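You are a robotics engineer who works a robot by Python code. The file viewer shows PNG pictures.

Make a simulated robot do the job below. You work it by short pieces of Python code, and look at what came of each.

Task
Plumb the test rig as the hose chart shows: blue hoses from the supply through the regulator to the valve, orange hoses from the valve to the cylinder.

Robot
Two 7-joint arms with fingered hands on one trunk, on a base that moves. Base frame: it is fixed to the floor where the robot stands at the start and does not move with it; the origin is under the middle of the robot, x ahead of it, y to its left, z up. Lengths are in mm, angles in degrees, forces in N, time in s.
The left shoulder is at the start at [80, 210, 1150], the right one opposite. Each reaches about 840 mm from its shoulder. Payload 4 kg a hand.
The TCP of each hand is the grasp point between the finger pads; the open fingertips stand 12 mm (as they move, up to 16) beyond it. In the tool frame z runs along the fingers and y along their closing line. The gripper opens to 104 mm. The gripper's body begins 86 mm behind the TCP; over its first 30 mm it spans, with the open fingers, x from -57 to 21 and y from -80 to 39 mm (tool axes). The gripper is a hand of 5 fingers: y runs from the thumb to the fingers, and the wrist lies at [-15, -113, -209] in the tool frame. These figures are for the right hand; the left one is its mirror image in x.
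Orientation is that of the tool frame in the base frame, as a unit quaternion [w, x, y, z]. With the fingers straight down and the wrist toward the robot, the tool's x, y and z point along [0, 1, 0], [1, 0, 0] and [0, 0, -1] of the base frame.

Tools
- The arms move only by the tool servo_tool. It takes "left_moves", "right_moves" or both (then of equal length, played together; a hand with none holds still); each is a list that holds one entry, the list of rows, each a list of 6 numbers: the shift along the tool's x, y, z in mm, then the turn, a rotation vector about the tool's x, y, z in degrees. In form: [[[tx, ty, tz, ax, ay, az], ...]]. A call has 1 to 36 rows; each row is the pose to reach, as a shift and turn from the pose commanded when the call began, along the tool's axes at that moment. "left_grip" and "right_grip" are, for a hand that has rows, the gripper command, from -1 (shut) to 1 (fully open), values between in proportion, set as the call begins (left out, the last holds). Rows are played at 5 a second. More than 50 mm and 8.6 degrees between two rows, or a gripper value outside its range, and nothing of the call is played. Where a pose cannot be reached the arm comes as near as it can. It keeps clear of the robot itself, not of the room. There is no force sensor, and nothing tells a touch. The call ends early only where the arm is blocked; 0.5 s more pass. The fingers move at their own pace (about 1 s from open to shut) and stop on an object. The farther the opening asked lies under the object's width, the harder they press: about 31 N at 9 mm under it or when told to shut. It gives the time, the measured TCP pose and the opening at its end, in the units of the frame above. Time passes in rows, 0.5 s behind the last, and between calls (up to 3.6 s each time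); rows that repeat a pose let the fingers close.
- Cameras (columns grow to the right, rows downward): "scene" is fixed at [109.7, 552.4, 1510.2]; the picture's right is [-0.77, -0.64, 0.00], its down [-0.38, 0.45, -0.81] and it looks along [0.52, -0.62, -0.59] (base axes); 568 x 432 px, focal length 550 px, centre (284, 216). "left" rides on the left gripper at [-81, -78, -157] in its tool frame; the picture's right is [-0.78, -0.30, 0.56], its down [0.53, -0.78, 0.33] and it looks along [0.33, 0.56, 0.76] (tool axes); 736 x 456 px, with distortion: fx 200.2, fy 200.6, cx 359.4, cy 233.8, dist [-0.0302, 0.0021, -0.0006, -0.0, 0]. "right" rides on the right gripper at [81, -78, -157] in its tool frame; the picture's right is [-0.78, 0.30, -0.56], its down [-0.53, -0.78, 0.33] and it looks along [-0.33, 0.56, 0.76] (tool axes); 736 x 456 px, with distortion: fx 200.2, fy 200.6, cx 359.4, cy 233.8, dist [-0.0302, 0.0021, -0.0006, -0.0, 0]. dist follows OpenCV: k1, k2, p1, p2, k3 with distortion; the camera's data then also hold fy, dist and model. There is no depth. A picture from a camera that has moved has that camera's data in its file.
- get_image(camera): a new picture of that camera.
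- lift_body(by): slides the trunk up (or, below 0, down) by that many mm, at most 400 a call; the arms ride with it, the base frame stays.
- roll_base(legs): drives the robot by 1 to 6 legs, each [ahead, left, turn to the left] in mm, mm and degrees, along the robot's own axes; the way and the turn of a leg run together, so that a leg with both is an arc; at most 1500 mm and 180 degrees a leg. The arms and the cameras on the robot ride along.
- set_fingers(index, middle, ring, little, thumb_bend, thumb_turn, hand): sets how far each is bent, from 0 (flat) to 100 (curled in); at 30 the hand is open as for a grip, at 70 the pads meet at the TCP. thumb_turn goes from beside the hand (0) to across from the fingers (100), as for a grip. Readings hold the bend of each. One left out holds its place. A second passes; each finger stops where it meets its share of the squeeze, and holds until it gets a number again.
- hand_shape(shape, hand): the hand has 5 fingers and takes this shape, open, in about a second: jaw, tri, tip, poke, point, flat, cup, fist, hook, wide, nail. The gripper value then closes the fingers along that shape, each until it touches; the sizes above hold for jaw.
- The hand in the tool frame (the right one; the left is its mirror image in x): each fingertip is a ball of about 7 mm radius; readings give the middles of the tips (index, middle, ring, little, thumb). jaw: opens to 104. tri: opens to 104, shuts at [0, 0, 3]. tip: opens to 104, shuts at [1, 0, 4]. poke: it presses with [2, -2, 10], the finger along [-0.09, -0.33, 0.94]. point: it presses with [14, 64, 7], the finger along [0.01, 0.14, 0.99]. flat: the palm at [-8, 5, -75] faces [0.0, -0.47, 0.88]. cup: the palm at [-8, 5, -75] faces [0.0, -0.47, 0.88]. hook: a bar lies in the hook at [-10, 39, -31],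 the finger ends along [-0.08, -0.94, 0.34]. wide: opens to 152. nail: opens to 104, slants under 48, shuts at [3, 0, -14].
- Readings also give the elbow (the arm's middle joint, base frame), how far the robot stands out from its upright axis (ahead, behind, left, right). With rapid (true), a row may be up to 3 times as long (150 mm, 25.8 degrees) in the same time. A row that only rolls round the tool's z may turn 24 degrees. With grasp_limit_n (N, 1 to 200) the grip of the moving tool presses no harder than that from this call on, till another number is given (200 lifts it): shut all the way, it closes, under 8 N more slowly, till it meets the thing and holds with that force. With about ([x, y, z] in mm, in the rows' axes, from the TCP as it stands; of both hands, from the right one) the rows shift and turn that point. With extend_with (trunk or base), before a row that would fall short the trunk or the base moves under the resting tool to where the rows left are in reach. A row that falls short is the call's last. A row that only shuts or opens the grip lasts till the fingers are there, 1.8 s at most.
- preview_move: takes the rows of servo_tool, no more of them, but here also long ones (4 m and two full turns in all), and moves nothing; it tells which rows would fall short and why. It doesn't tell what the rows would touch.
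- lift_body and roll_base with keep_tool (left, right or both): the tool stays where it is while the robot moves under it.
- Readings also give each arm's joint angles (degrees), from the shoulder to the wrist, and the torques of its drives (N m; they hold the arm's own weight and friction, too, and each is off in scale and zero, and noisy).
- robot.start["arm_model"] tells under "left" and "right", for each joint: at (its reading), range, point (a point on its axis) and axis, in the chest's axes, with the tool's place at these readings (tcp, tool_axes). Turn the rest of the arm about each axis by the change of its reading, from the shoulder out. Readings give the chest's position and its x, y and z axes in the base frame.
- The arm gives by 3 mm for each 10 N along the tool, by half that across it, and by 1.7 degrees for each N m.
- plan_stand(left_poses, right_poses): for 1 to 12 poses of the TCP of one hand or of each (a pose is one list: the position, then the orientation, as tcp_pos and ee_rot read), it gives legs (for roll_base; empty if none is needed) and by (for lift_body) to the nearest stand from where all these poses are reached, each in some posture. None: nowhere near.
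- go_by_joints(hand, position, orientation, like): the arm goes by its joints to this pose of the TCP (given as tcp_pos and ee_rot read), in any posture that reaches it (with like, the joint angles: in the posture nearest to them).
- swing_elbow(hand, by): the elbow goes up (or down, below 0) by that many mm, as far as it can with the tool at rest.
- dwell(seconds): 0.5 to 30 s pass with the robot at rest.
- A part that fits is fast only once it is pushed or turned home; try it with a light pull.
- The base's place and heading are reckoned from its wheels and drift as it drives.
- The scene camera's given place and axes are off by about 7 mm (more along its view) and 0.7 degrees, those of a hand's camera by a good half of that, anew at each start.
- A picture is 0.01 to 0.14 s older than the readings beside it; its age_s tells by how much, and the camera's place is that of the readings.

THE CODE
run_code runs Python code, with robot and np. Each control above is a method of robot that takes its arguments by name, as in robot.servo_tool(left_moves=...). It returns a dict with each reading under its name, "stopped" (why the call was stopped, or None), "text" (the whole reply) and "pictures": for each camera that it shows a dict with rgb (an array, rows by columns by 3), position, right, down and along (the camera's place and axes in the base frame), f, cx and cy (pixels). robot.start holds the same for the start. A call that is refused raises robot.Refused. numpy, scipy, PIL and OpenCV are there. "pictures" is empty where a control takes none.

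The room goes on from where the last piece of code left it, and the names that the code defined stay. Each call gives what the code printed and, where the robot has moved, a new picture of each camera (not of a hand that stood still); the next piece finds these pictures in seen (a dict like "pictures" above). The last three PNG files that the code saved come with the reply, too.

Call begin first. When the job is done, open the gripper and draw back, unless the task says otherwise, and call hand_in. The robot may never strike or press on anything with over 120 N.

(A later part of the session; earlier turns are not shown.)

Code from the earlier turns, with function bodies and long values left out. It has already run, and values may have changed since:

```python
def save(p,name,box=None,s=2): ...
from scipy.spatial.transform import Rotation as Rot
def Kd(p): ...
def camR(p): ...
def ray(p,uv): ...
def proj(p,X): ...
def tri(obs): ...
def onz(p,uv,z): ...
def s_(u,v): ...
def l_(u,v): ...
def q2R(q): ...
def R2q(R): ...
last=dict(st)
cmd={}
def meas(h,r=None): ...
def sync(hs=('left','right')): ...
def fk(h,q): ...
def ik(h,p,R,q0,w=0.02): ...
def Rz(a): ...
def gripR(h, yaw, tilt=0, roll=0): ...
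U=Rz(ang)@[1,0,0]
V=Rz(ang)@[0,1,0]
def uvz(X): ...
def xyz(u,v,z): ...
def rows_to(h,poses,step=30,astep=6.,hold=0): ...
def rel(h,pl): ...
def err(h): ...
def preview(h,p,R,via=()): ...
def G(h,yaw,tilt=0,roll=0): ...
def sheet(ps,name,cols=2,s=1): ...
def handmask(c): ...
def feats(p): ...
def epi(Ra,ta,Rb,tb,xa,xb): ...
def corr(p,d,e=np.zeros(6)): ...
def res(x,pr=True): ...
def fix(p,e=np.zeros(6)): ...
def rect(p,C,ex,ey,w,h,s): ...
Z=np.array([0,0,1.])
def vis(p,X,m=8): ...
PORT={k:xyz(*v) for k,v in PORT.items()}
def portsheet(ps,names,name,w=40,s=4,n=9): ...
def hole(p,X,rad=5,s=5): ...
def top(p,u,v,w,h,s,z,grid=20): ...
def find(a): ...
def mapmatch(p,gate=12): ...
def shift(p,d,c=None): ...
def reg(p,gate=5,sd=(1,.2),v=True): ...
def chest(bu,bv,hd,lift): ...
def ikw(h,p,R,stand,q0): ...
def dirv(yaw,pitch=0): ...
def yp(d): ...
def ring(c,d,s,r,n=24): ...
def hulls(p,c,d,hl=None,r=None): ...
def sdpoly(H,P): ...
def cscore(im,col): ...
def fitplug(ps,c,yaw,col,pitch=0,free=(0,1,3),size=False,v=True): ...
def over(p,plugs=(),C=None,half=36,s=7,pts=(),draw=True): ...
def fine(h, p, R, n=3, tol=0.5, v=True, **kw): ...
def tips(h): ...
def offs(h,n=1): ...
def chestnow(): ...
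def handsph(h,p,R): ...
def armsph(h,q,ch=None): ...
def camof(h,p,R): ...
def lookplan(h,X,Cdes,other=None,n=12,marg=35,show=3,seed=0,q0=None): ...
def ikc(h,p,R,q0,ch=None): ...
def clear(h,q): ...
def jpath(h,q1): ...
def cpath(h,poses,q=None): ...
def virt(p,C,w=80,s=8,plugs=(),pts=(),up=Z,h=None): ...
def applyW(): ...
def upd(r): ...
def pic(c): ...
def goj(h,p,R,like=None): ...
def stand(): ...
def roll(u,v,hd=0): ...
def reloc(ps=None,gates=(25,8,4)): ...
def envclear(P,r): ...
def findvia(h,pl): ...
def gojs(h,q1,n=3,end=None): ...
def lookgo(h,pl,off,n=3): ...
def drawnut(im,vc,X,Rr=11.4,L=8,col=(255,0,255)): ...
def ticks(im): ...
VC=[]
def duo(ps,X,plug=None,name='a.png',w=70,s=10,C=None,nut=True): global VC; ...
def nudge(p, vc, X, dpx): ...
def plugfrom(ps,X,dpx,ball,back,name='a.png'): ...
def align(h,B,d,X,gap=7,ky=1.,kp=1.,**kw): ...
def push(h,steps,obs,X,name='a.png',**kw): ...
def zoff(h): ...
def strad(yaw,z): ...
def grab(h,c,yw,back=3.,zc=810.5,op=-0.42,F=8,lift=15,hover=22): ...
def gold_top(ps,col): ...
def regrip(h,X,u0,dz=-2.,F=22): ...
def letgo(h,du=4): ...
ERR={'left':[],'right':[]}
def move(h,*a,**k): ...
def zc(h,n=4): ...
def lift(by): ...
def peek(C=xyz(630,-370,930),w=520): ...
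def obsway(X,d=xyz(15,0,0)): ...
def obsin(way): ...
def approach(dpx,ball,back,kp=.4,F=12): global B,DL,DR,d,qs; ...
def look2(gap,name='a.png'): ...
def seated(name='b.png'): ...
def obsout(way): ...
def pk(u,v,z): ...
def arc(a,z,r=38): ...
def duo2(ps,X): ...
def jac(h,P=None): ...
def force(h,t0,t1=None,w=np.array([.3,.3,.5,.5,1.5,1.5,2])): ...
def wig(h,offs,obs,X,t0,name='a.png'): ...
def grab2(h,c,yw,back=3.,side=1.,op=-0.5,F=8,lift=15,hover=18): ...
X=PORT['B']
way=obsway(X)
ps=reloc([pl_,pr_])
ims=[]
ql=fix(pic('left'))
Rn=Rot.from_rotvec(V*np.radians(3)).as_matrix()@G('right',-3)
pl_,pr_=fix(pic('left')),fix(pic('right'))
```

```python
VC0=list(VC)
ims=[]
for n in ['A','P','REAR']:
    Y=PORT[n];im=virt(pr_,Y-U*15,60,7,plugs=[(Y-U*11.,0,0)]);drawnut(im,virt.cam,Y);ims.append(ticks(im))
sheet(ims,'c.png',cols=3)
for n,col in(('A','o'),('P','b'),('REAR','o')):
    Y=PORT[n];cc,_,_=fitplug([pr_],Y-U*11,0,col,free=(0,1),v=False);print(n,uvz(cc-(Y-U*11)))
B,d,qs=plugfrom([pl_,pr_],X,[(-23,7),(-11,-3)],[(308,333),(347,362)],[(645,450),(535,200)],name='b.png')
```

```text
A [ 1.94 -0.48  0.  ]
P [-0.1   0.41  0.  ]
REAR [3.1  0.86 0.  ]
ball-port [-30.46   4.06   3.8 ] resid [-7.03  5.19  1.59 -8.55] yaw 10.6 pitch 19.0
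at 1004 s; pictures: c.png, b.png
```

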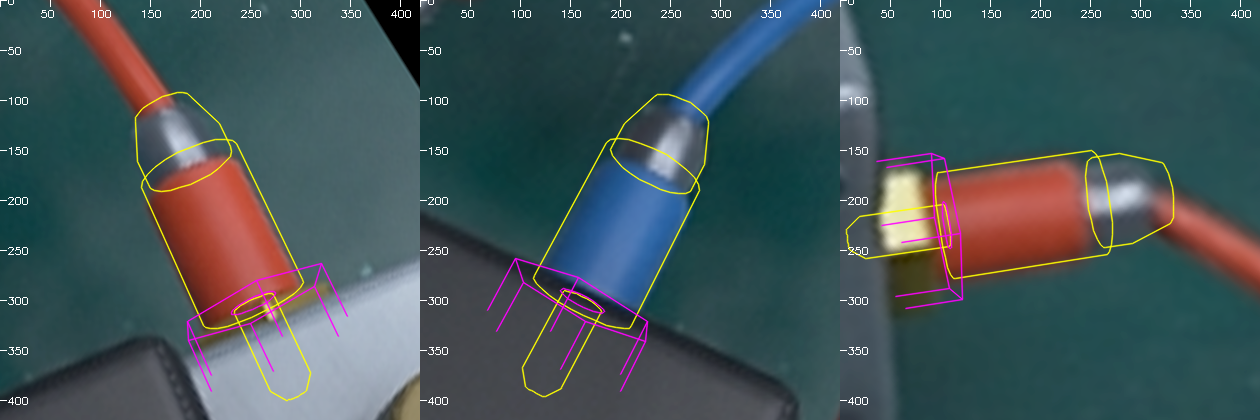

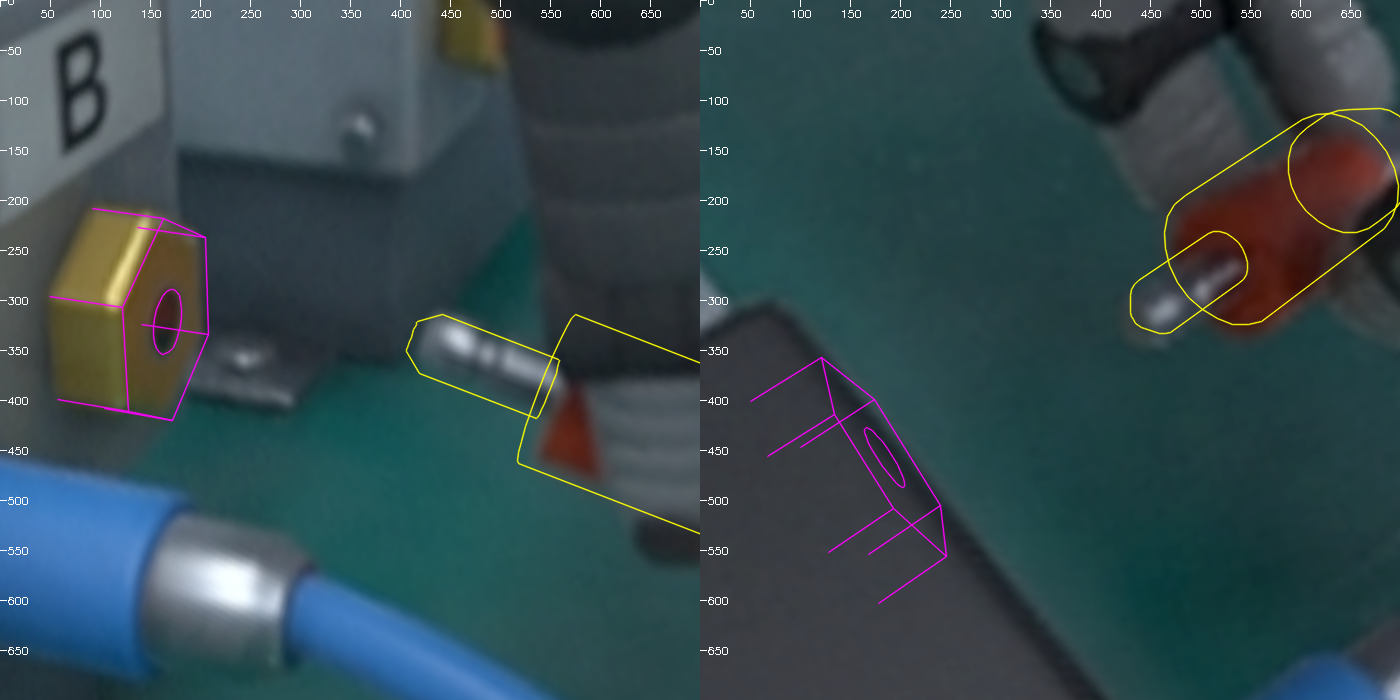

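```python
assert move('left',*way[0],via=[way[1]],step=45,astep=8,quiet=True)
assert move('right',xyz(670,-262,815),G('right',25),via=[(xyz(678,-255,845),G('right',15))],step=8,astep=4)
q0=fix(pic('right'));print(last['right_fingertips'])
move('right',xyz(670,-262,811),step=2,hold=1)
q1=fix(pic('right'));print(last['right_fingertips'])
sheet([over(p,C=meas('right')[0],half=45,s=6) for p in(q0,q1)],'a.png')
```

```text
right at [ 670.52 -260.75  815.3 ] err [0.52 1.25 0.3 ] [ 0.15 -0.06  0.21] open 0.0 q [33, 78, -123, 86, 49, -82, 136]
[[9.2, 3.5, 4.5], [-8.9, 2.1, 3.6], [-24.7, -4.4, -66.6], [-37.4, -4.9, -69.2], [0.5, -3.7, 2.8]]
right at [ 671.63 -261.92  813.4 ] err [1.63 0.08 2.4 ] [ 0.08 -0.21  0.21] open 0.0 q [33, 78, -123, 85, 48, -81, 136]
[[9.2, 3.5, 4.5], [-8.6, 1.6, 2.9], [-24.7, -4.4, -66.6], [-37.4, -4.9, -69.2], [0.3, -3.7, 1.8]]
at 1009 s; pictures: scene, right, left, a.png
```

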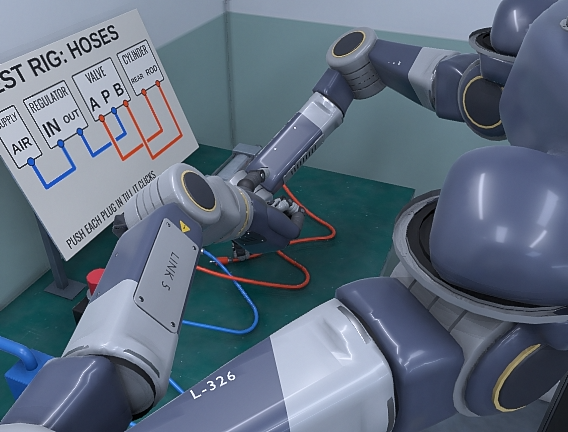

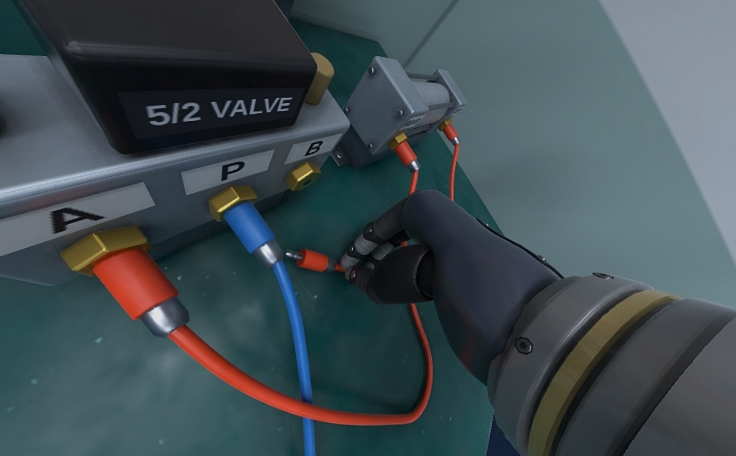

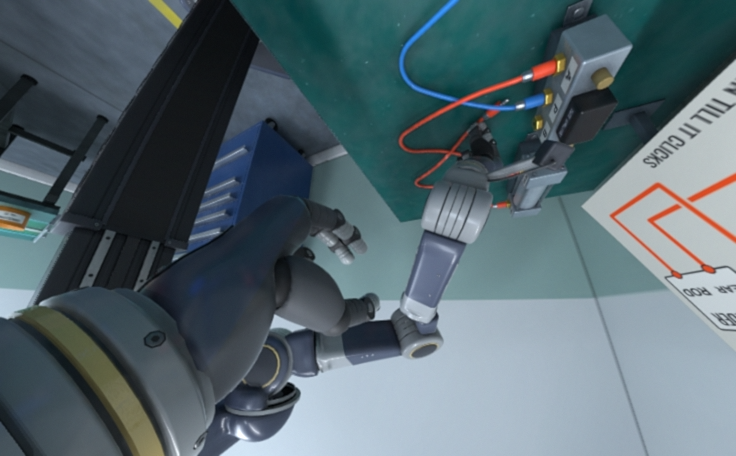

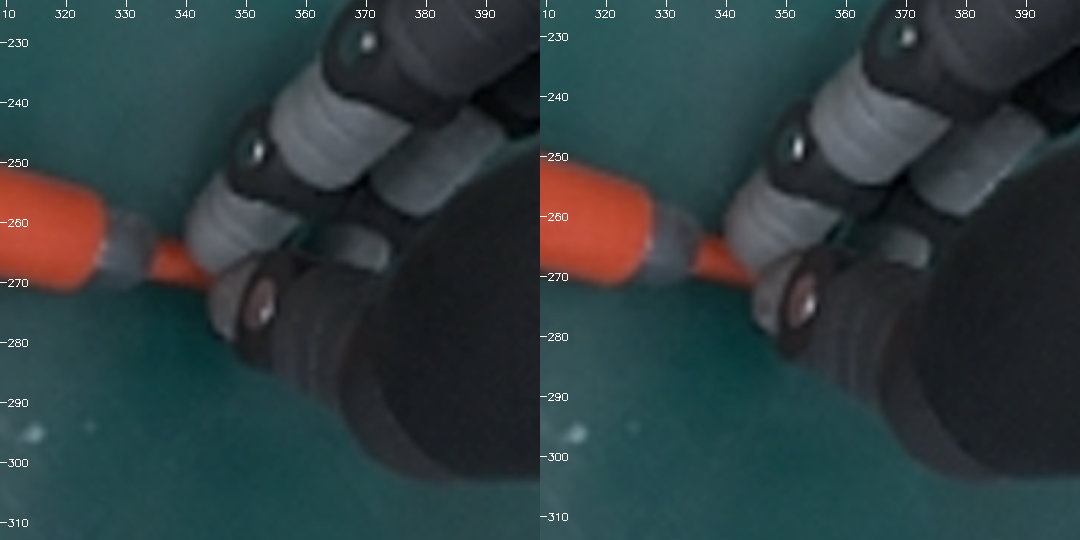

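```python
move('right',cmd['right'][0]+Z*8,step=4,hold=1,quiet=True)
move('right',grip=-0.6,hold=3,quiet=True)
move('right',xyz(665,-290,900),G('right',35),via=[(cmd['right'][0]+Z*40,cmd['right'][1])],step=12,hold=1)
ps=reloc();q=ps[1]
save(top(q,660,-300,300,200,4,808,grid=20),'a.png',s=1)
save(top(ps[0],620,-340,520,340,2.2,808,grid=20),'b.png',s=1)
```

```text
right at [ 664.15 -289.22  900.8 ] err [-0.85  0.78  0.8 ] [0.   0.26 0.22] open 21.7 q [44, 92, -119, 101, 52, -80, 125]
reloc n [61, 30] d [-2.69  1.03] -0.05 med 0.51
at 1014 s; pictures: scene, right, a.png, b.png
```

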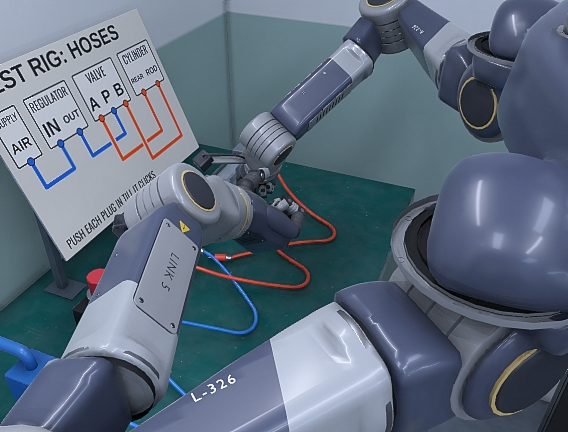

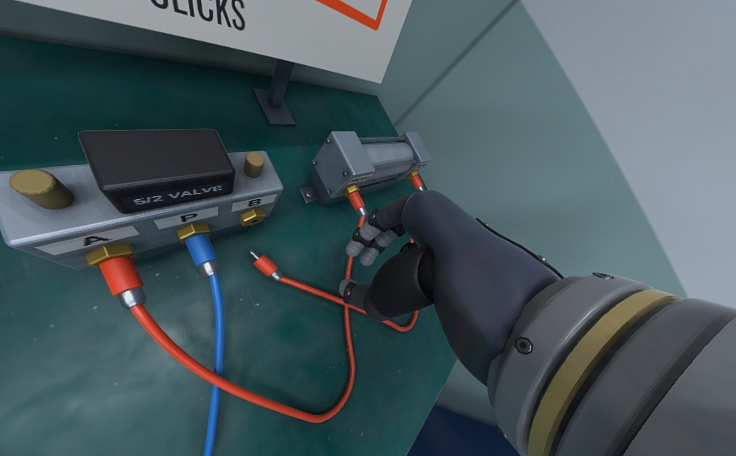

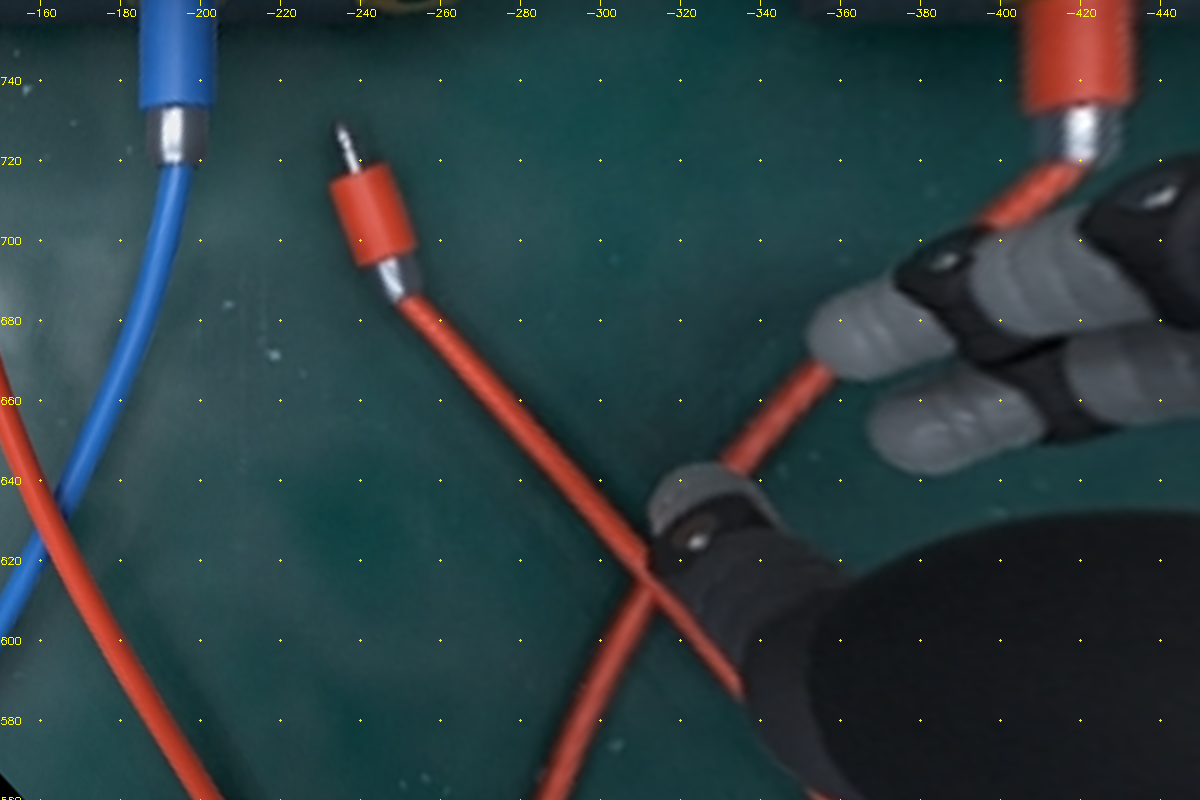

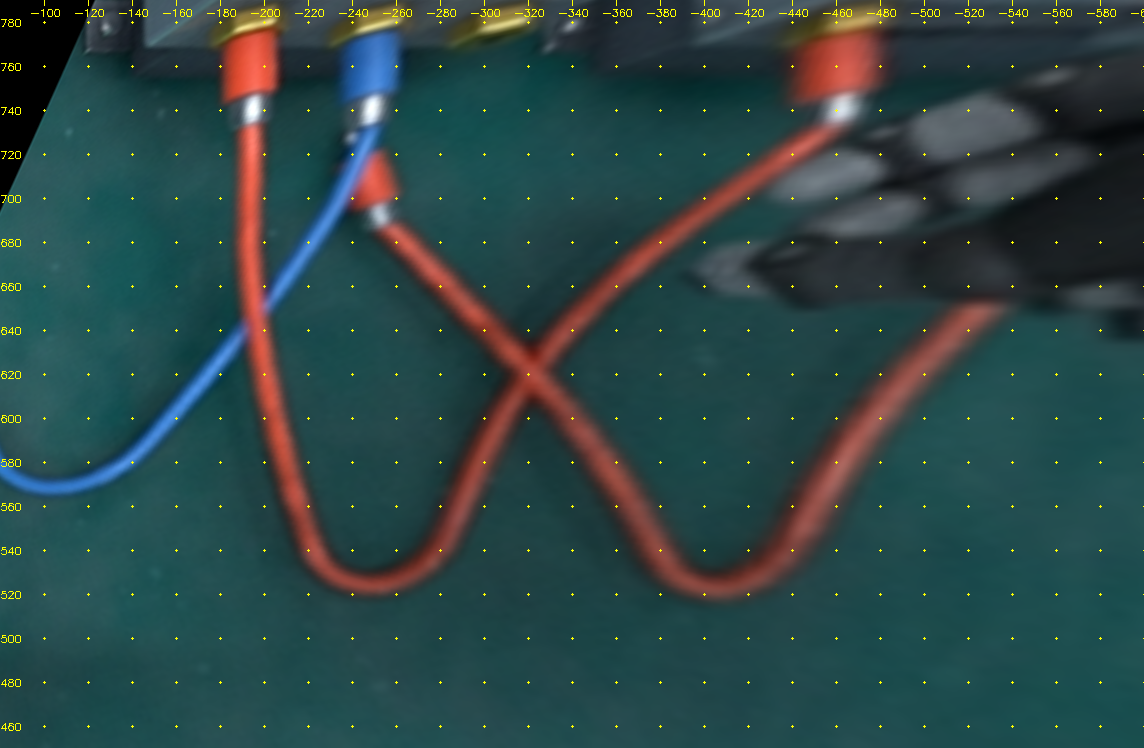

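```python
c,yw,_=fitplug([q],xyz(706.5,-243,810),18,'o')
yw0=yw;R=G('right',yw+2)
T=c-1.5*dirv(yw)+1*dirv(yw-90)
assert move('right',T+Z*80,R,grip=-0.55,step=15,hold=1)
assert move('right',T+Z*30,R,step=10,hold=2)
q=fix(pic('right'));c2,y2,_=fitplug([q],c,yw,'o')
ql=fix(pic('left'))
sheet([over(q,[(c2,y2,0)],half=58,s=6,C=c),virt(ql,xyz(720,-200,900),232,3)],'a.png')
print(clear('right',last['right_joint angles']))
```

```text
plug [ 705.85 -242.58  810.     19.99    0.     11.1     7.6 ] rms 0.1
right at [ 703.76 -244.3   891.  ] err [-1.02 -0.27  1.  ] [-0.15  0.07  0.13] open 23.3 q [30, 85, -114, 83, 58, -88, 130]
right at [ 704.05 -244.39  838.9 ] err [-0.74 -0.35 -1.1 ] [-0.15  0.07  0.13] open 23.3 q [28, 79, -118, 77, 54, -84, 132]
plug [ 705.66 -241.83  810.     19.42    0.     11.1     7.6 ] rms 0.124
(np.float64(4.549070218834686), np.float64(79.29346493830562))
at 1017 s; pictures: scene, right, a.png
```

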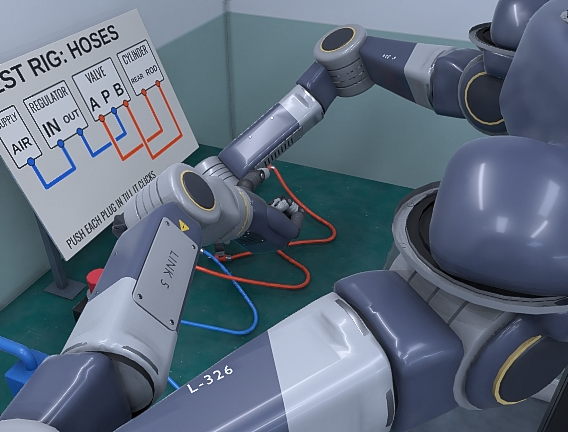

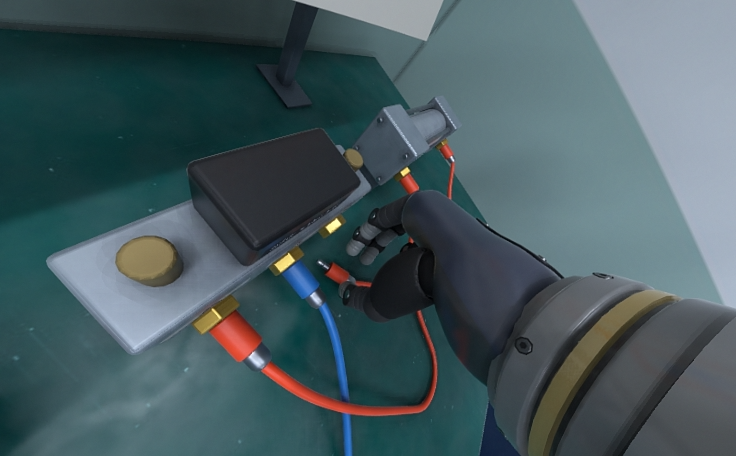

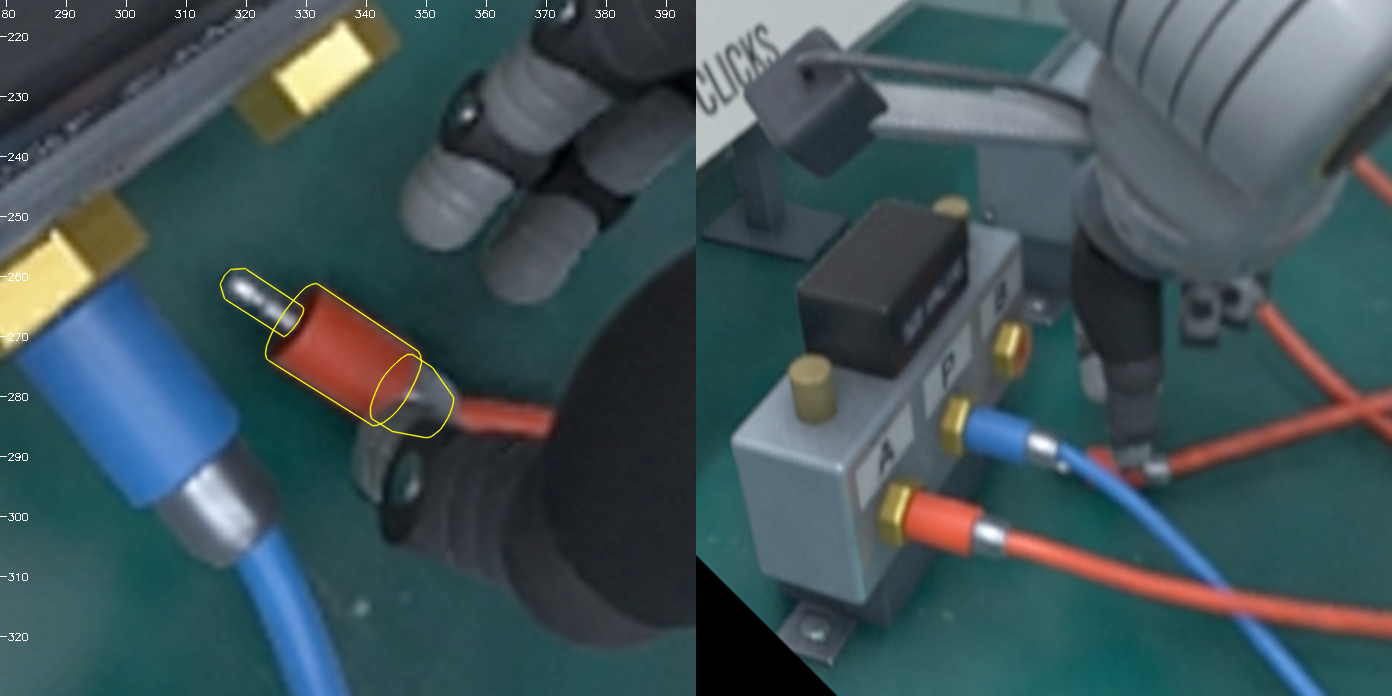

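```python
c=(c+c2)/2;yw=19.7;R=G('right',yw)
e=np.mean(ERR['right'][-2:],0);T=c-1.5*dirv(yw)+1.5*dirv(yw-90);T[2]=809.0;T=T-e*[.8,.8,1]
assert move('right',T+Z*10,R,step=6,hold=1)
assert move('right',T,R,step=3,hold=2)
q0=fix(pic('right'))
move('right',grip=-1,hold=7,grasp_limit_n=6)
q1=fix(pic('right'))
move('right',cmd['right'][0]+Z*12-U*2,grip=-1,step=4,hold=1,grasp_limit_n=8)
q2=fix(pic('right'));print(last['right_fingertips'])
sheet([over(q0,C=T,half=35,s=6),over(q1,C=T,half=35,s=6),over(q2,C=meas('right')[0],half=35,s=6)],'a.png',cols=3)
```

```text
right at [ 705.81 -243.04  818.4 ] err [ 0.26  0.84 -0.65] [0.07 0.15 0.24] open 23.3 q [26, 76, -118, 73, 53, -83, 134]
right at [ 706.14 -243.66  812.  ] err [0.59 0.22 2.95] [0.22 0.07 0.14] open 24.3 q [26, 75, -118, 72, 52, -82, 133]
right at [ 706.27 -240.46  812.2 ] err [0.72 3.41 3.15] [0.54 0.18 0.24] open 6.8 q [26, 75, -118, 72, 52, -82, 133]
right at [ 703.15 -242.86  822.  ] err [-0.41  1.01  0.95] [0.11 0.04 0.14] open 5.8 q [26, 77, -118, 74, 54, -83, 134]
[[9.1, 11.1, 3.7], [-8.0, 10.5, 6.0], [-25.1, -3.6, -66.8], [-37.2, -6.0, -69.7], [0.2, -15.2, 3.4]]
at 1023 s; pictures: scene, right, a.png
```

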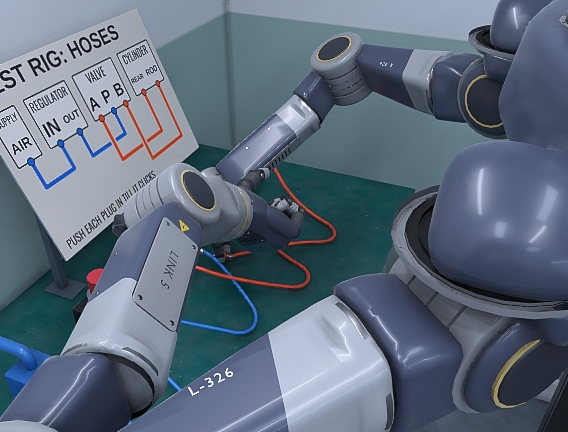

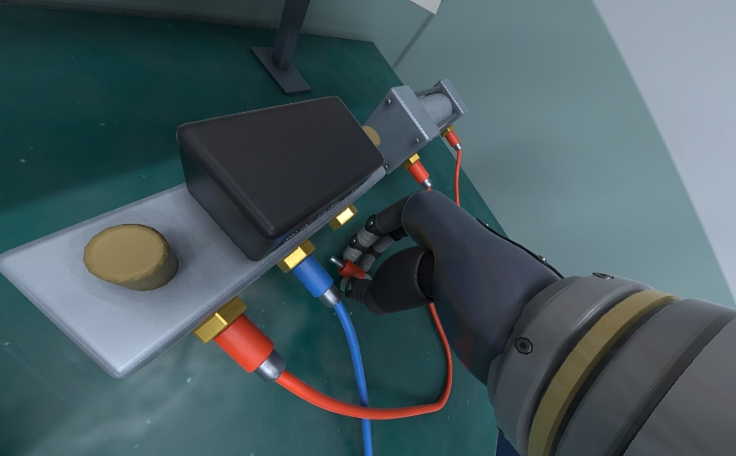

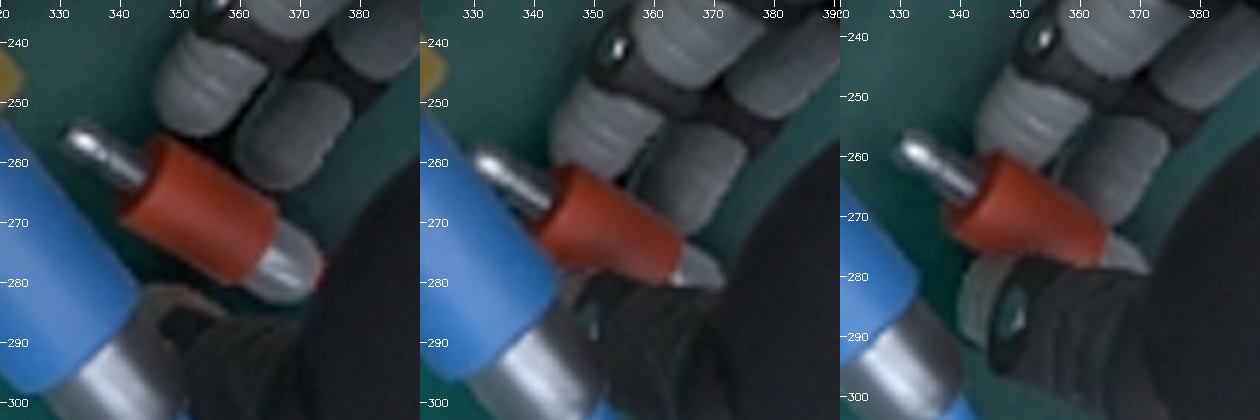

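```python
X=PORT['B']
assert move('right',X+xyz(-43,-3,1),G('right',0),via=[(xyz(700,-243,850),G('right',12))],step=9,astep=4)
pr0=fix(pic('right'))
cl=cpath('left',rows_to('left',way[1:],40,10))[0];print(cl)
assert min(cl)>18
assert move('left',*way[2],via=[way[1]],step=40,hold=1)
pl_,pr_=fix(pic('left')),fix(pic('right')); duo([pl_,pr_],X);VC0=list(VC)
ims=[]
for n in ['A','P','REAR']:
    Y=PORT[n];im=virt(pr_,Y-U*15,60,7,plugs=[(Y-U*11.,0,0)]);drawnut(im,virt.cam,Y);ims.append(ticks(im))
sheet(ims,'c.png',cols=3)
for n,col in(('A','o'),('P','b'),('REAR','o')):
    Y=PORT[n];cc,_,_=fitplug([pr_],Y-U*11,0,col,free=(0,1),v=False);print(n,uvz(cc-(Y-U*11)))
print(last['right_fingertips'])
```

```text
right at [ 701.85 -241.63  864.4 ] err [ 0.02 -0.74 -0.4 ] [0.1  0.13 0.13] open 5.9 q [23, 79, -110, 69, 63, -96, 143]
[45.05 32.98]
left at [ 586.81 -232.43  913.5 ] err [3.52 2.34 2.08] [ 0.15 -0.25 -0.15] open 35.9 q [9, 60, -99, 72, -62, 32, -40]
A [-0.69  1.29  0.  ]
P [-3.    2.07  0.  ]
REAR [0.4  1.76 0.  ]
[[9.0, 10.7, 3.9], [-8.3, 10.1, 5.2], [-25.1, -3.6, -66.8], [-37.2, -6.0, -69.7], [0.2, -15.2, 3.4]]
at 1027 s; pictures: scene, right, left, a.png, c.png
```

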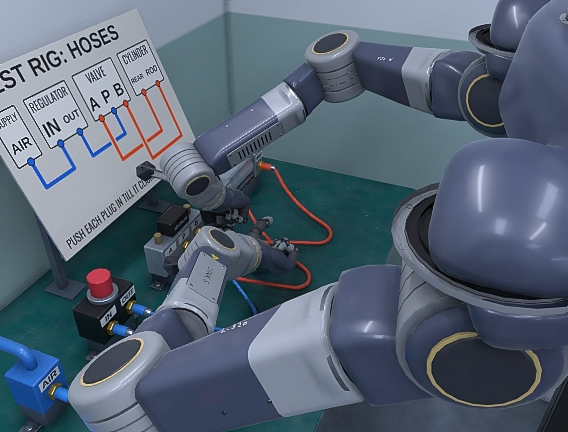

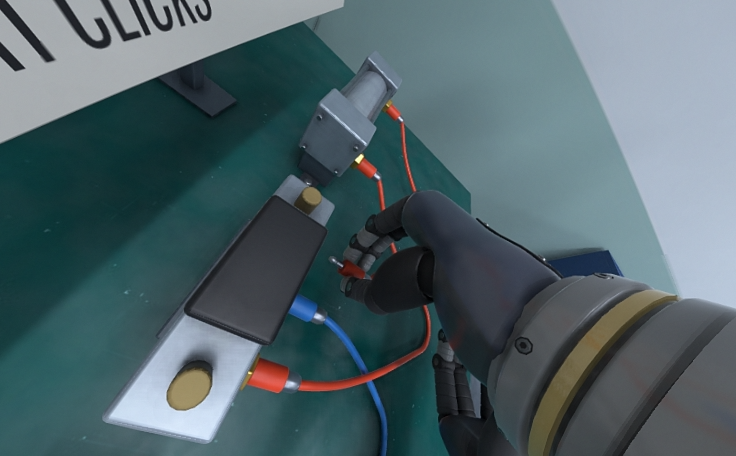

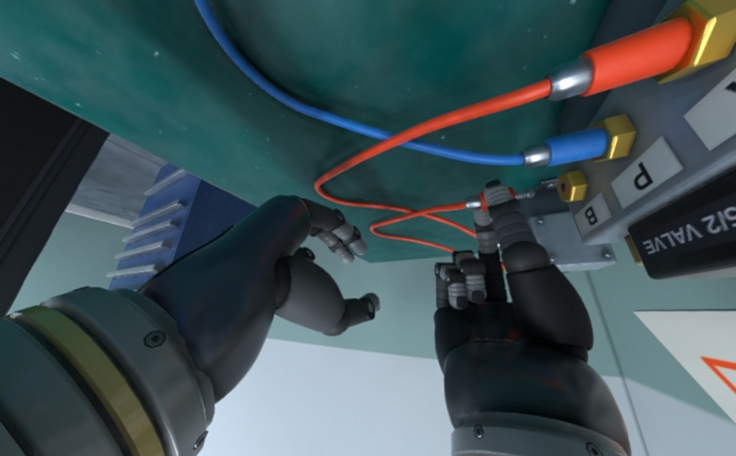

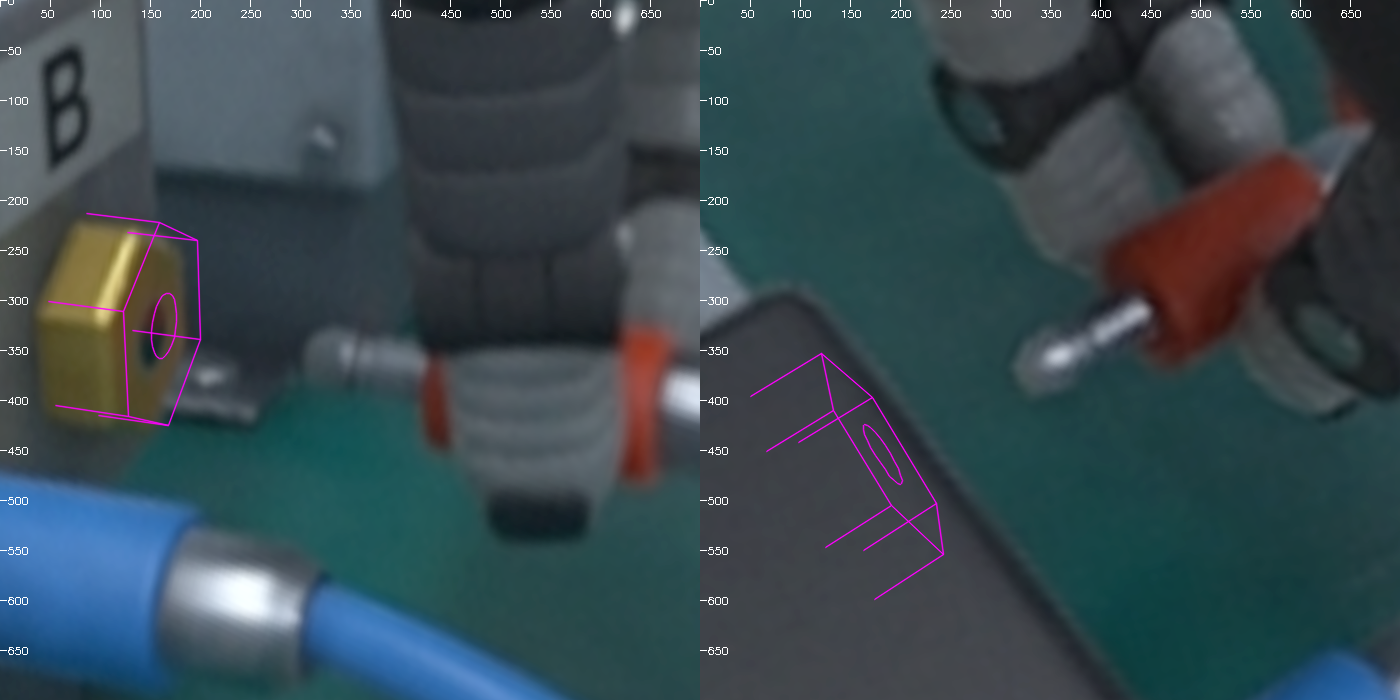

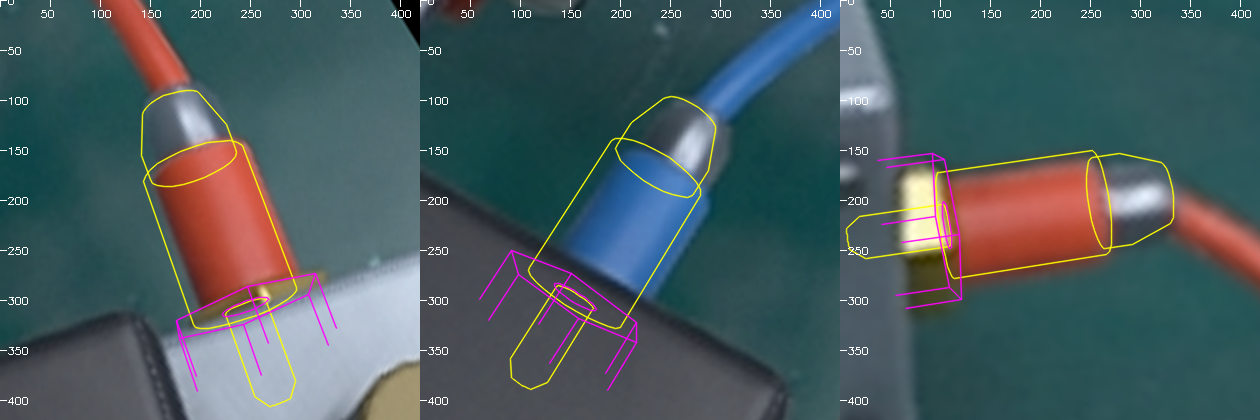

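```python
VC=list(VC0)
dr=proj(VC[1],X+xyz(-1.5,1.7,0))-proj(VC[1],X);print(dr)
B,d,qs=plugfrom([pl_,pr_],X,[(-11,10),tuple(np.ravel(dr))],[(332,357),(345,368)],[(662,408),(650,150)],name='b.png')
align('right',B,d,X,gap=6,kp=.3,ky=.5,grip=-1,grasp_limit_n=8)
DL=qs[0]['position']-pl_['position'];DR=qs[1]['position']-pr_['position']
look2(6)
```

```text
[22.67  4.56]
ball-port [-18.09  -1.39  -1.1 ] resid [-7.69  4.83  2.89 -8.55] yaw 5.5 pitch 4.1
right at [ 714.14 -238.97  866.3 ] err [ 0.28 -0.67 -0.14] [-0.11 -0.2   0.2 ] open 5.9 q [20, 78, -108, 63, 64, -98, 141]
at 1029 s; pictures: scene, right, b.png, a.png
```

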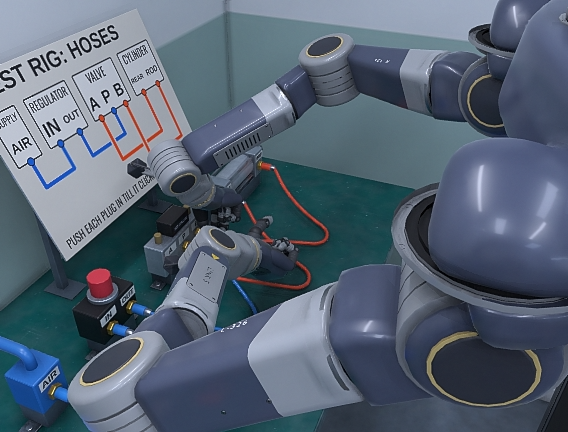

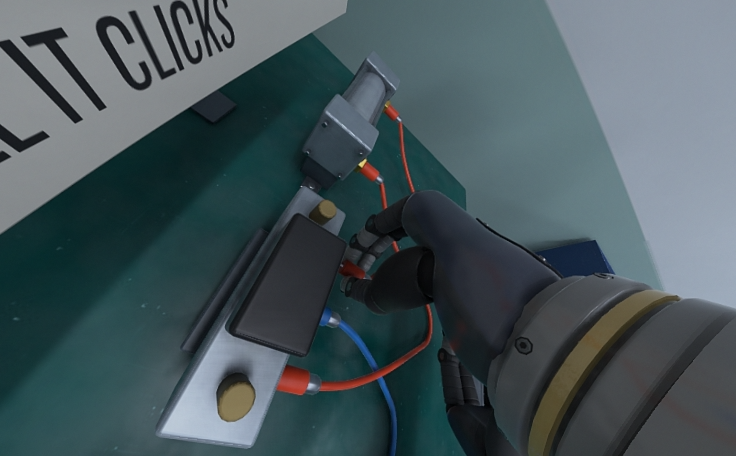

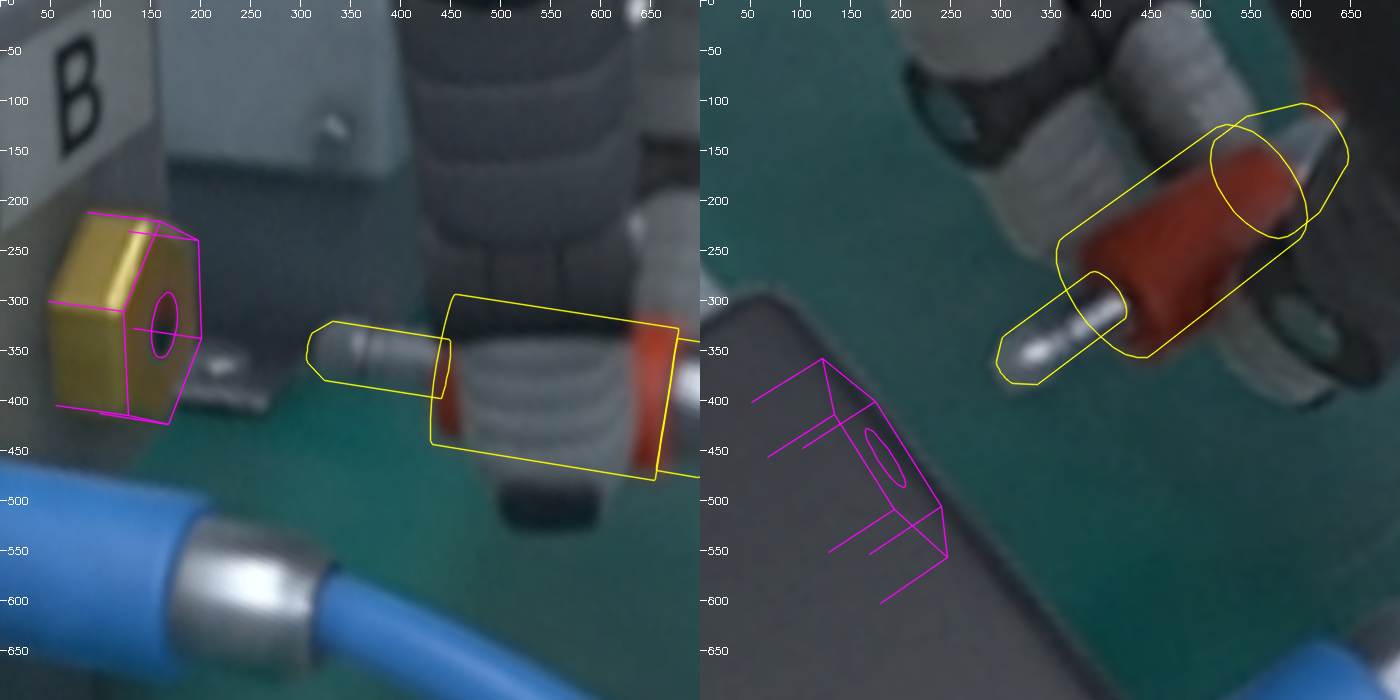

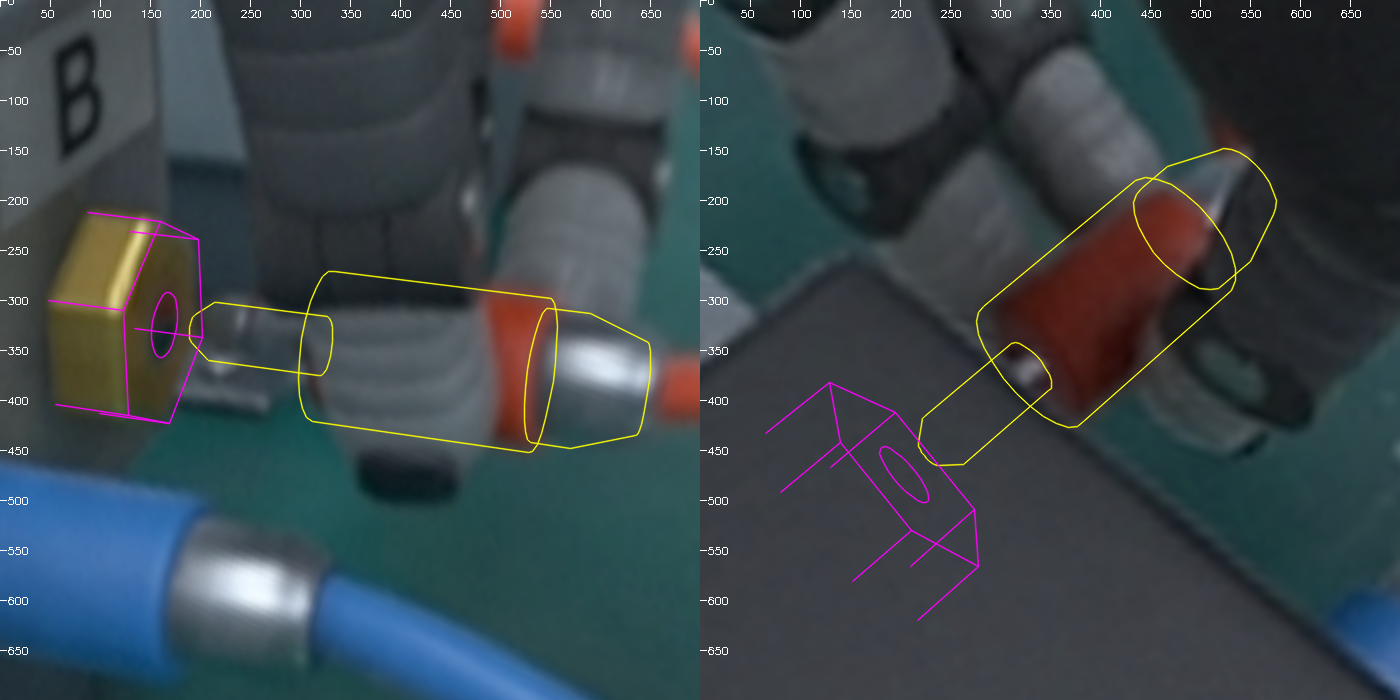

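```python
t0=last['right_joint torques']
wig('right',[(4,0,-1.3),(7,0,-1.3),(10,0,-1.3),(13,0,-1.3)],'left',X,t0)
print(last['right_fingertips'])
```

```text
[ 717.86 -238.3   865.14] meas [ 719.58 -237.89  862.8 ] F [ 0.4 -0.8 -1.9] -0.92
[ 720.86 -238.3   865.14] meas [ 721.35 -237.91  865.2 ] F [ 1.7 -0.4 -1.7] -0.64
[ 723.86 -238.3   865.14] meas [ 723.58 -238.16  864.8 ] F [ 4.3  1.8 -1.6] 0.09
[ 726.86 -238.3   865.14] meas [ 723.5  -238.76  865.4 ] F [ 6.6  1.5 -2. ] 0.47
[[9.0, 10.7, 3.9], [-8.7, 8.9, 4.6], [-25.1, -3.6, -66.8], [-37.2, -6.0, -69.7], [-1.5, -15.5, 4.3]]
at 1033 s; pictures: scene, right, a.png
```

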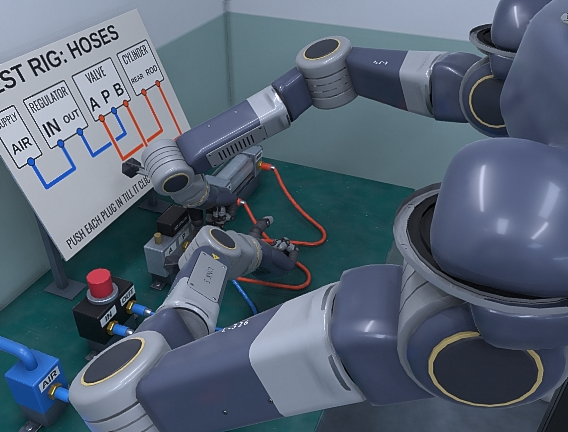

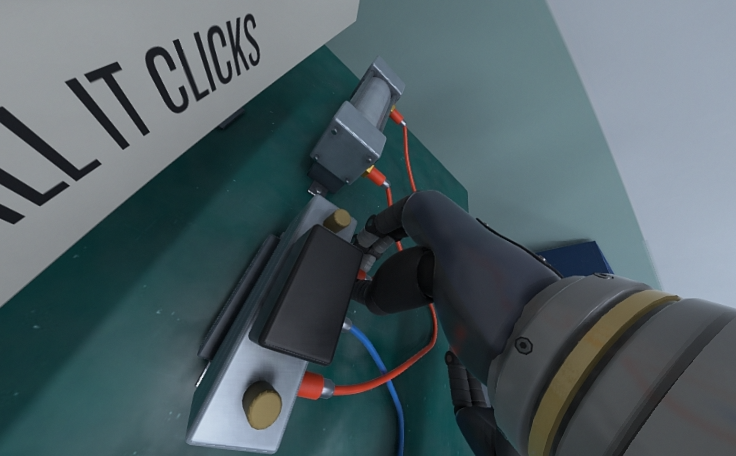

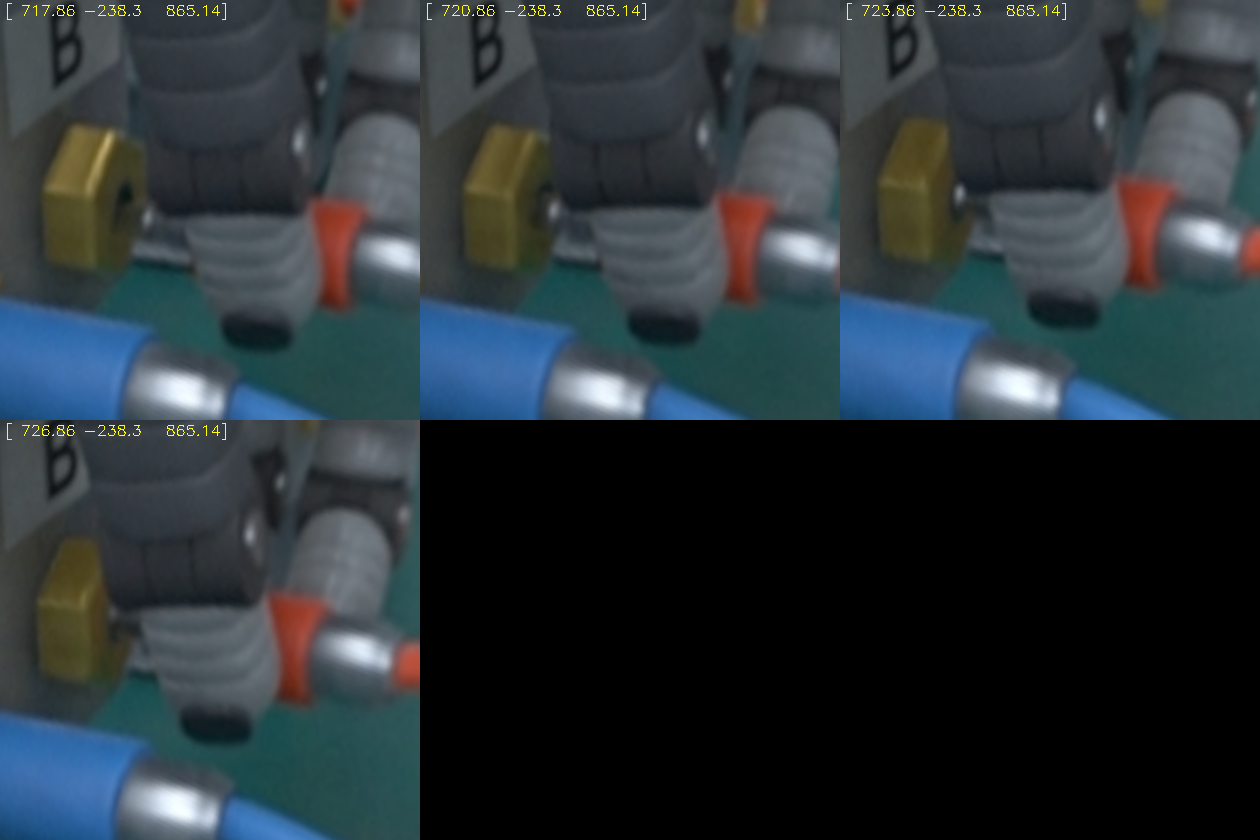

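```python
wig('right',[(2,-1,.5),(3.5,-1.5,1),(5,-1,0.5)],'left',X,t0)
print(last['right_fingertips'])
```

```text
[ 728.86 -239.3   865.64] meas [ 726.13 -239.03  865.9 ] F [ 6.5  2.2 -1.8] 0.53
[ 730.36 -239.8   866.14] meas [ 727.61 -239.69  866.4 ] F [5.9 1.2 0.4] 0.14
[ 731.86 -239.3   865.64] meas [ 727.92 -239.68  866.  ] F [10.1  0.9 -3.1] 1.05
[[7.2, 9.3, 3.7], [-8.7, 8.9, 4.6], [-25.1, -3.6, -66.8], [-37.2, -6.0, -69.7], [-1.8, -15.2, 4.2]]
at 1035 s; pictures: scene, right, a.png
```

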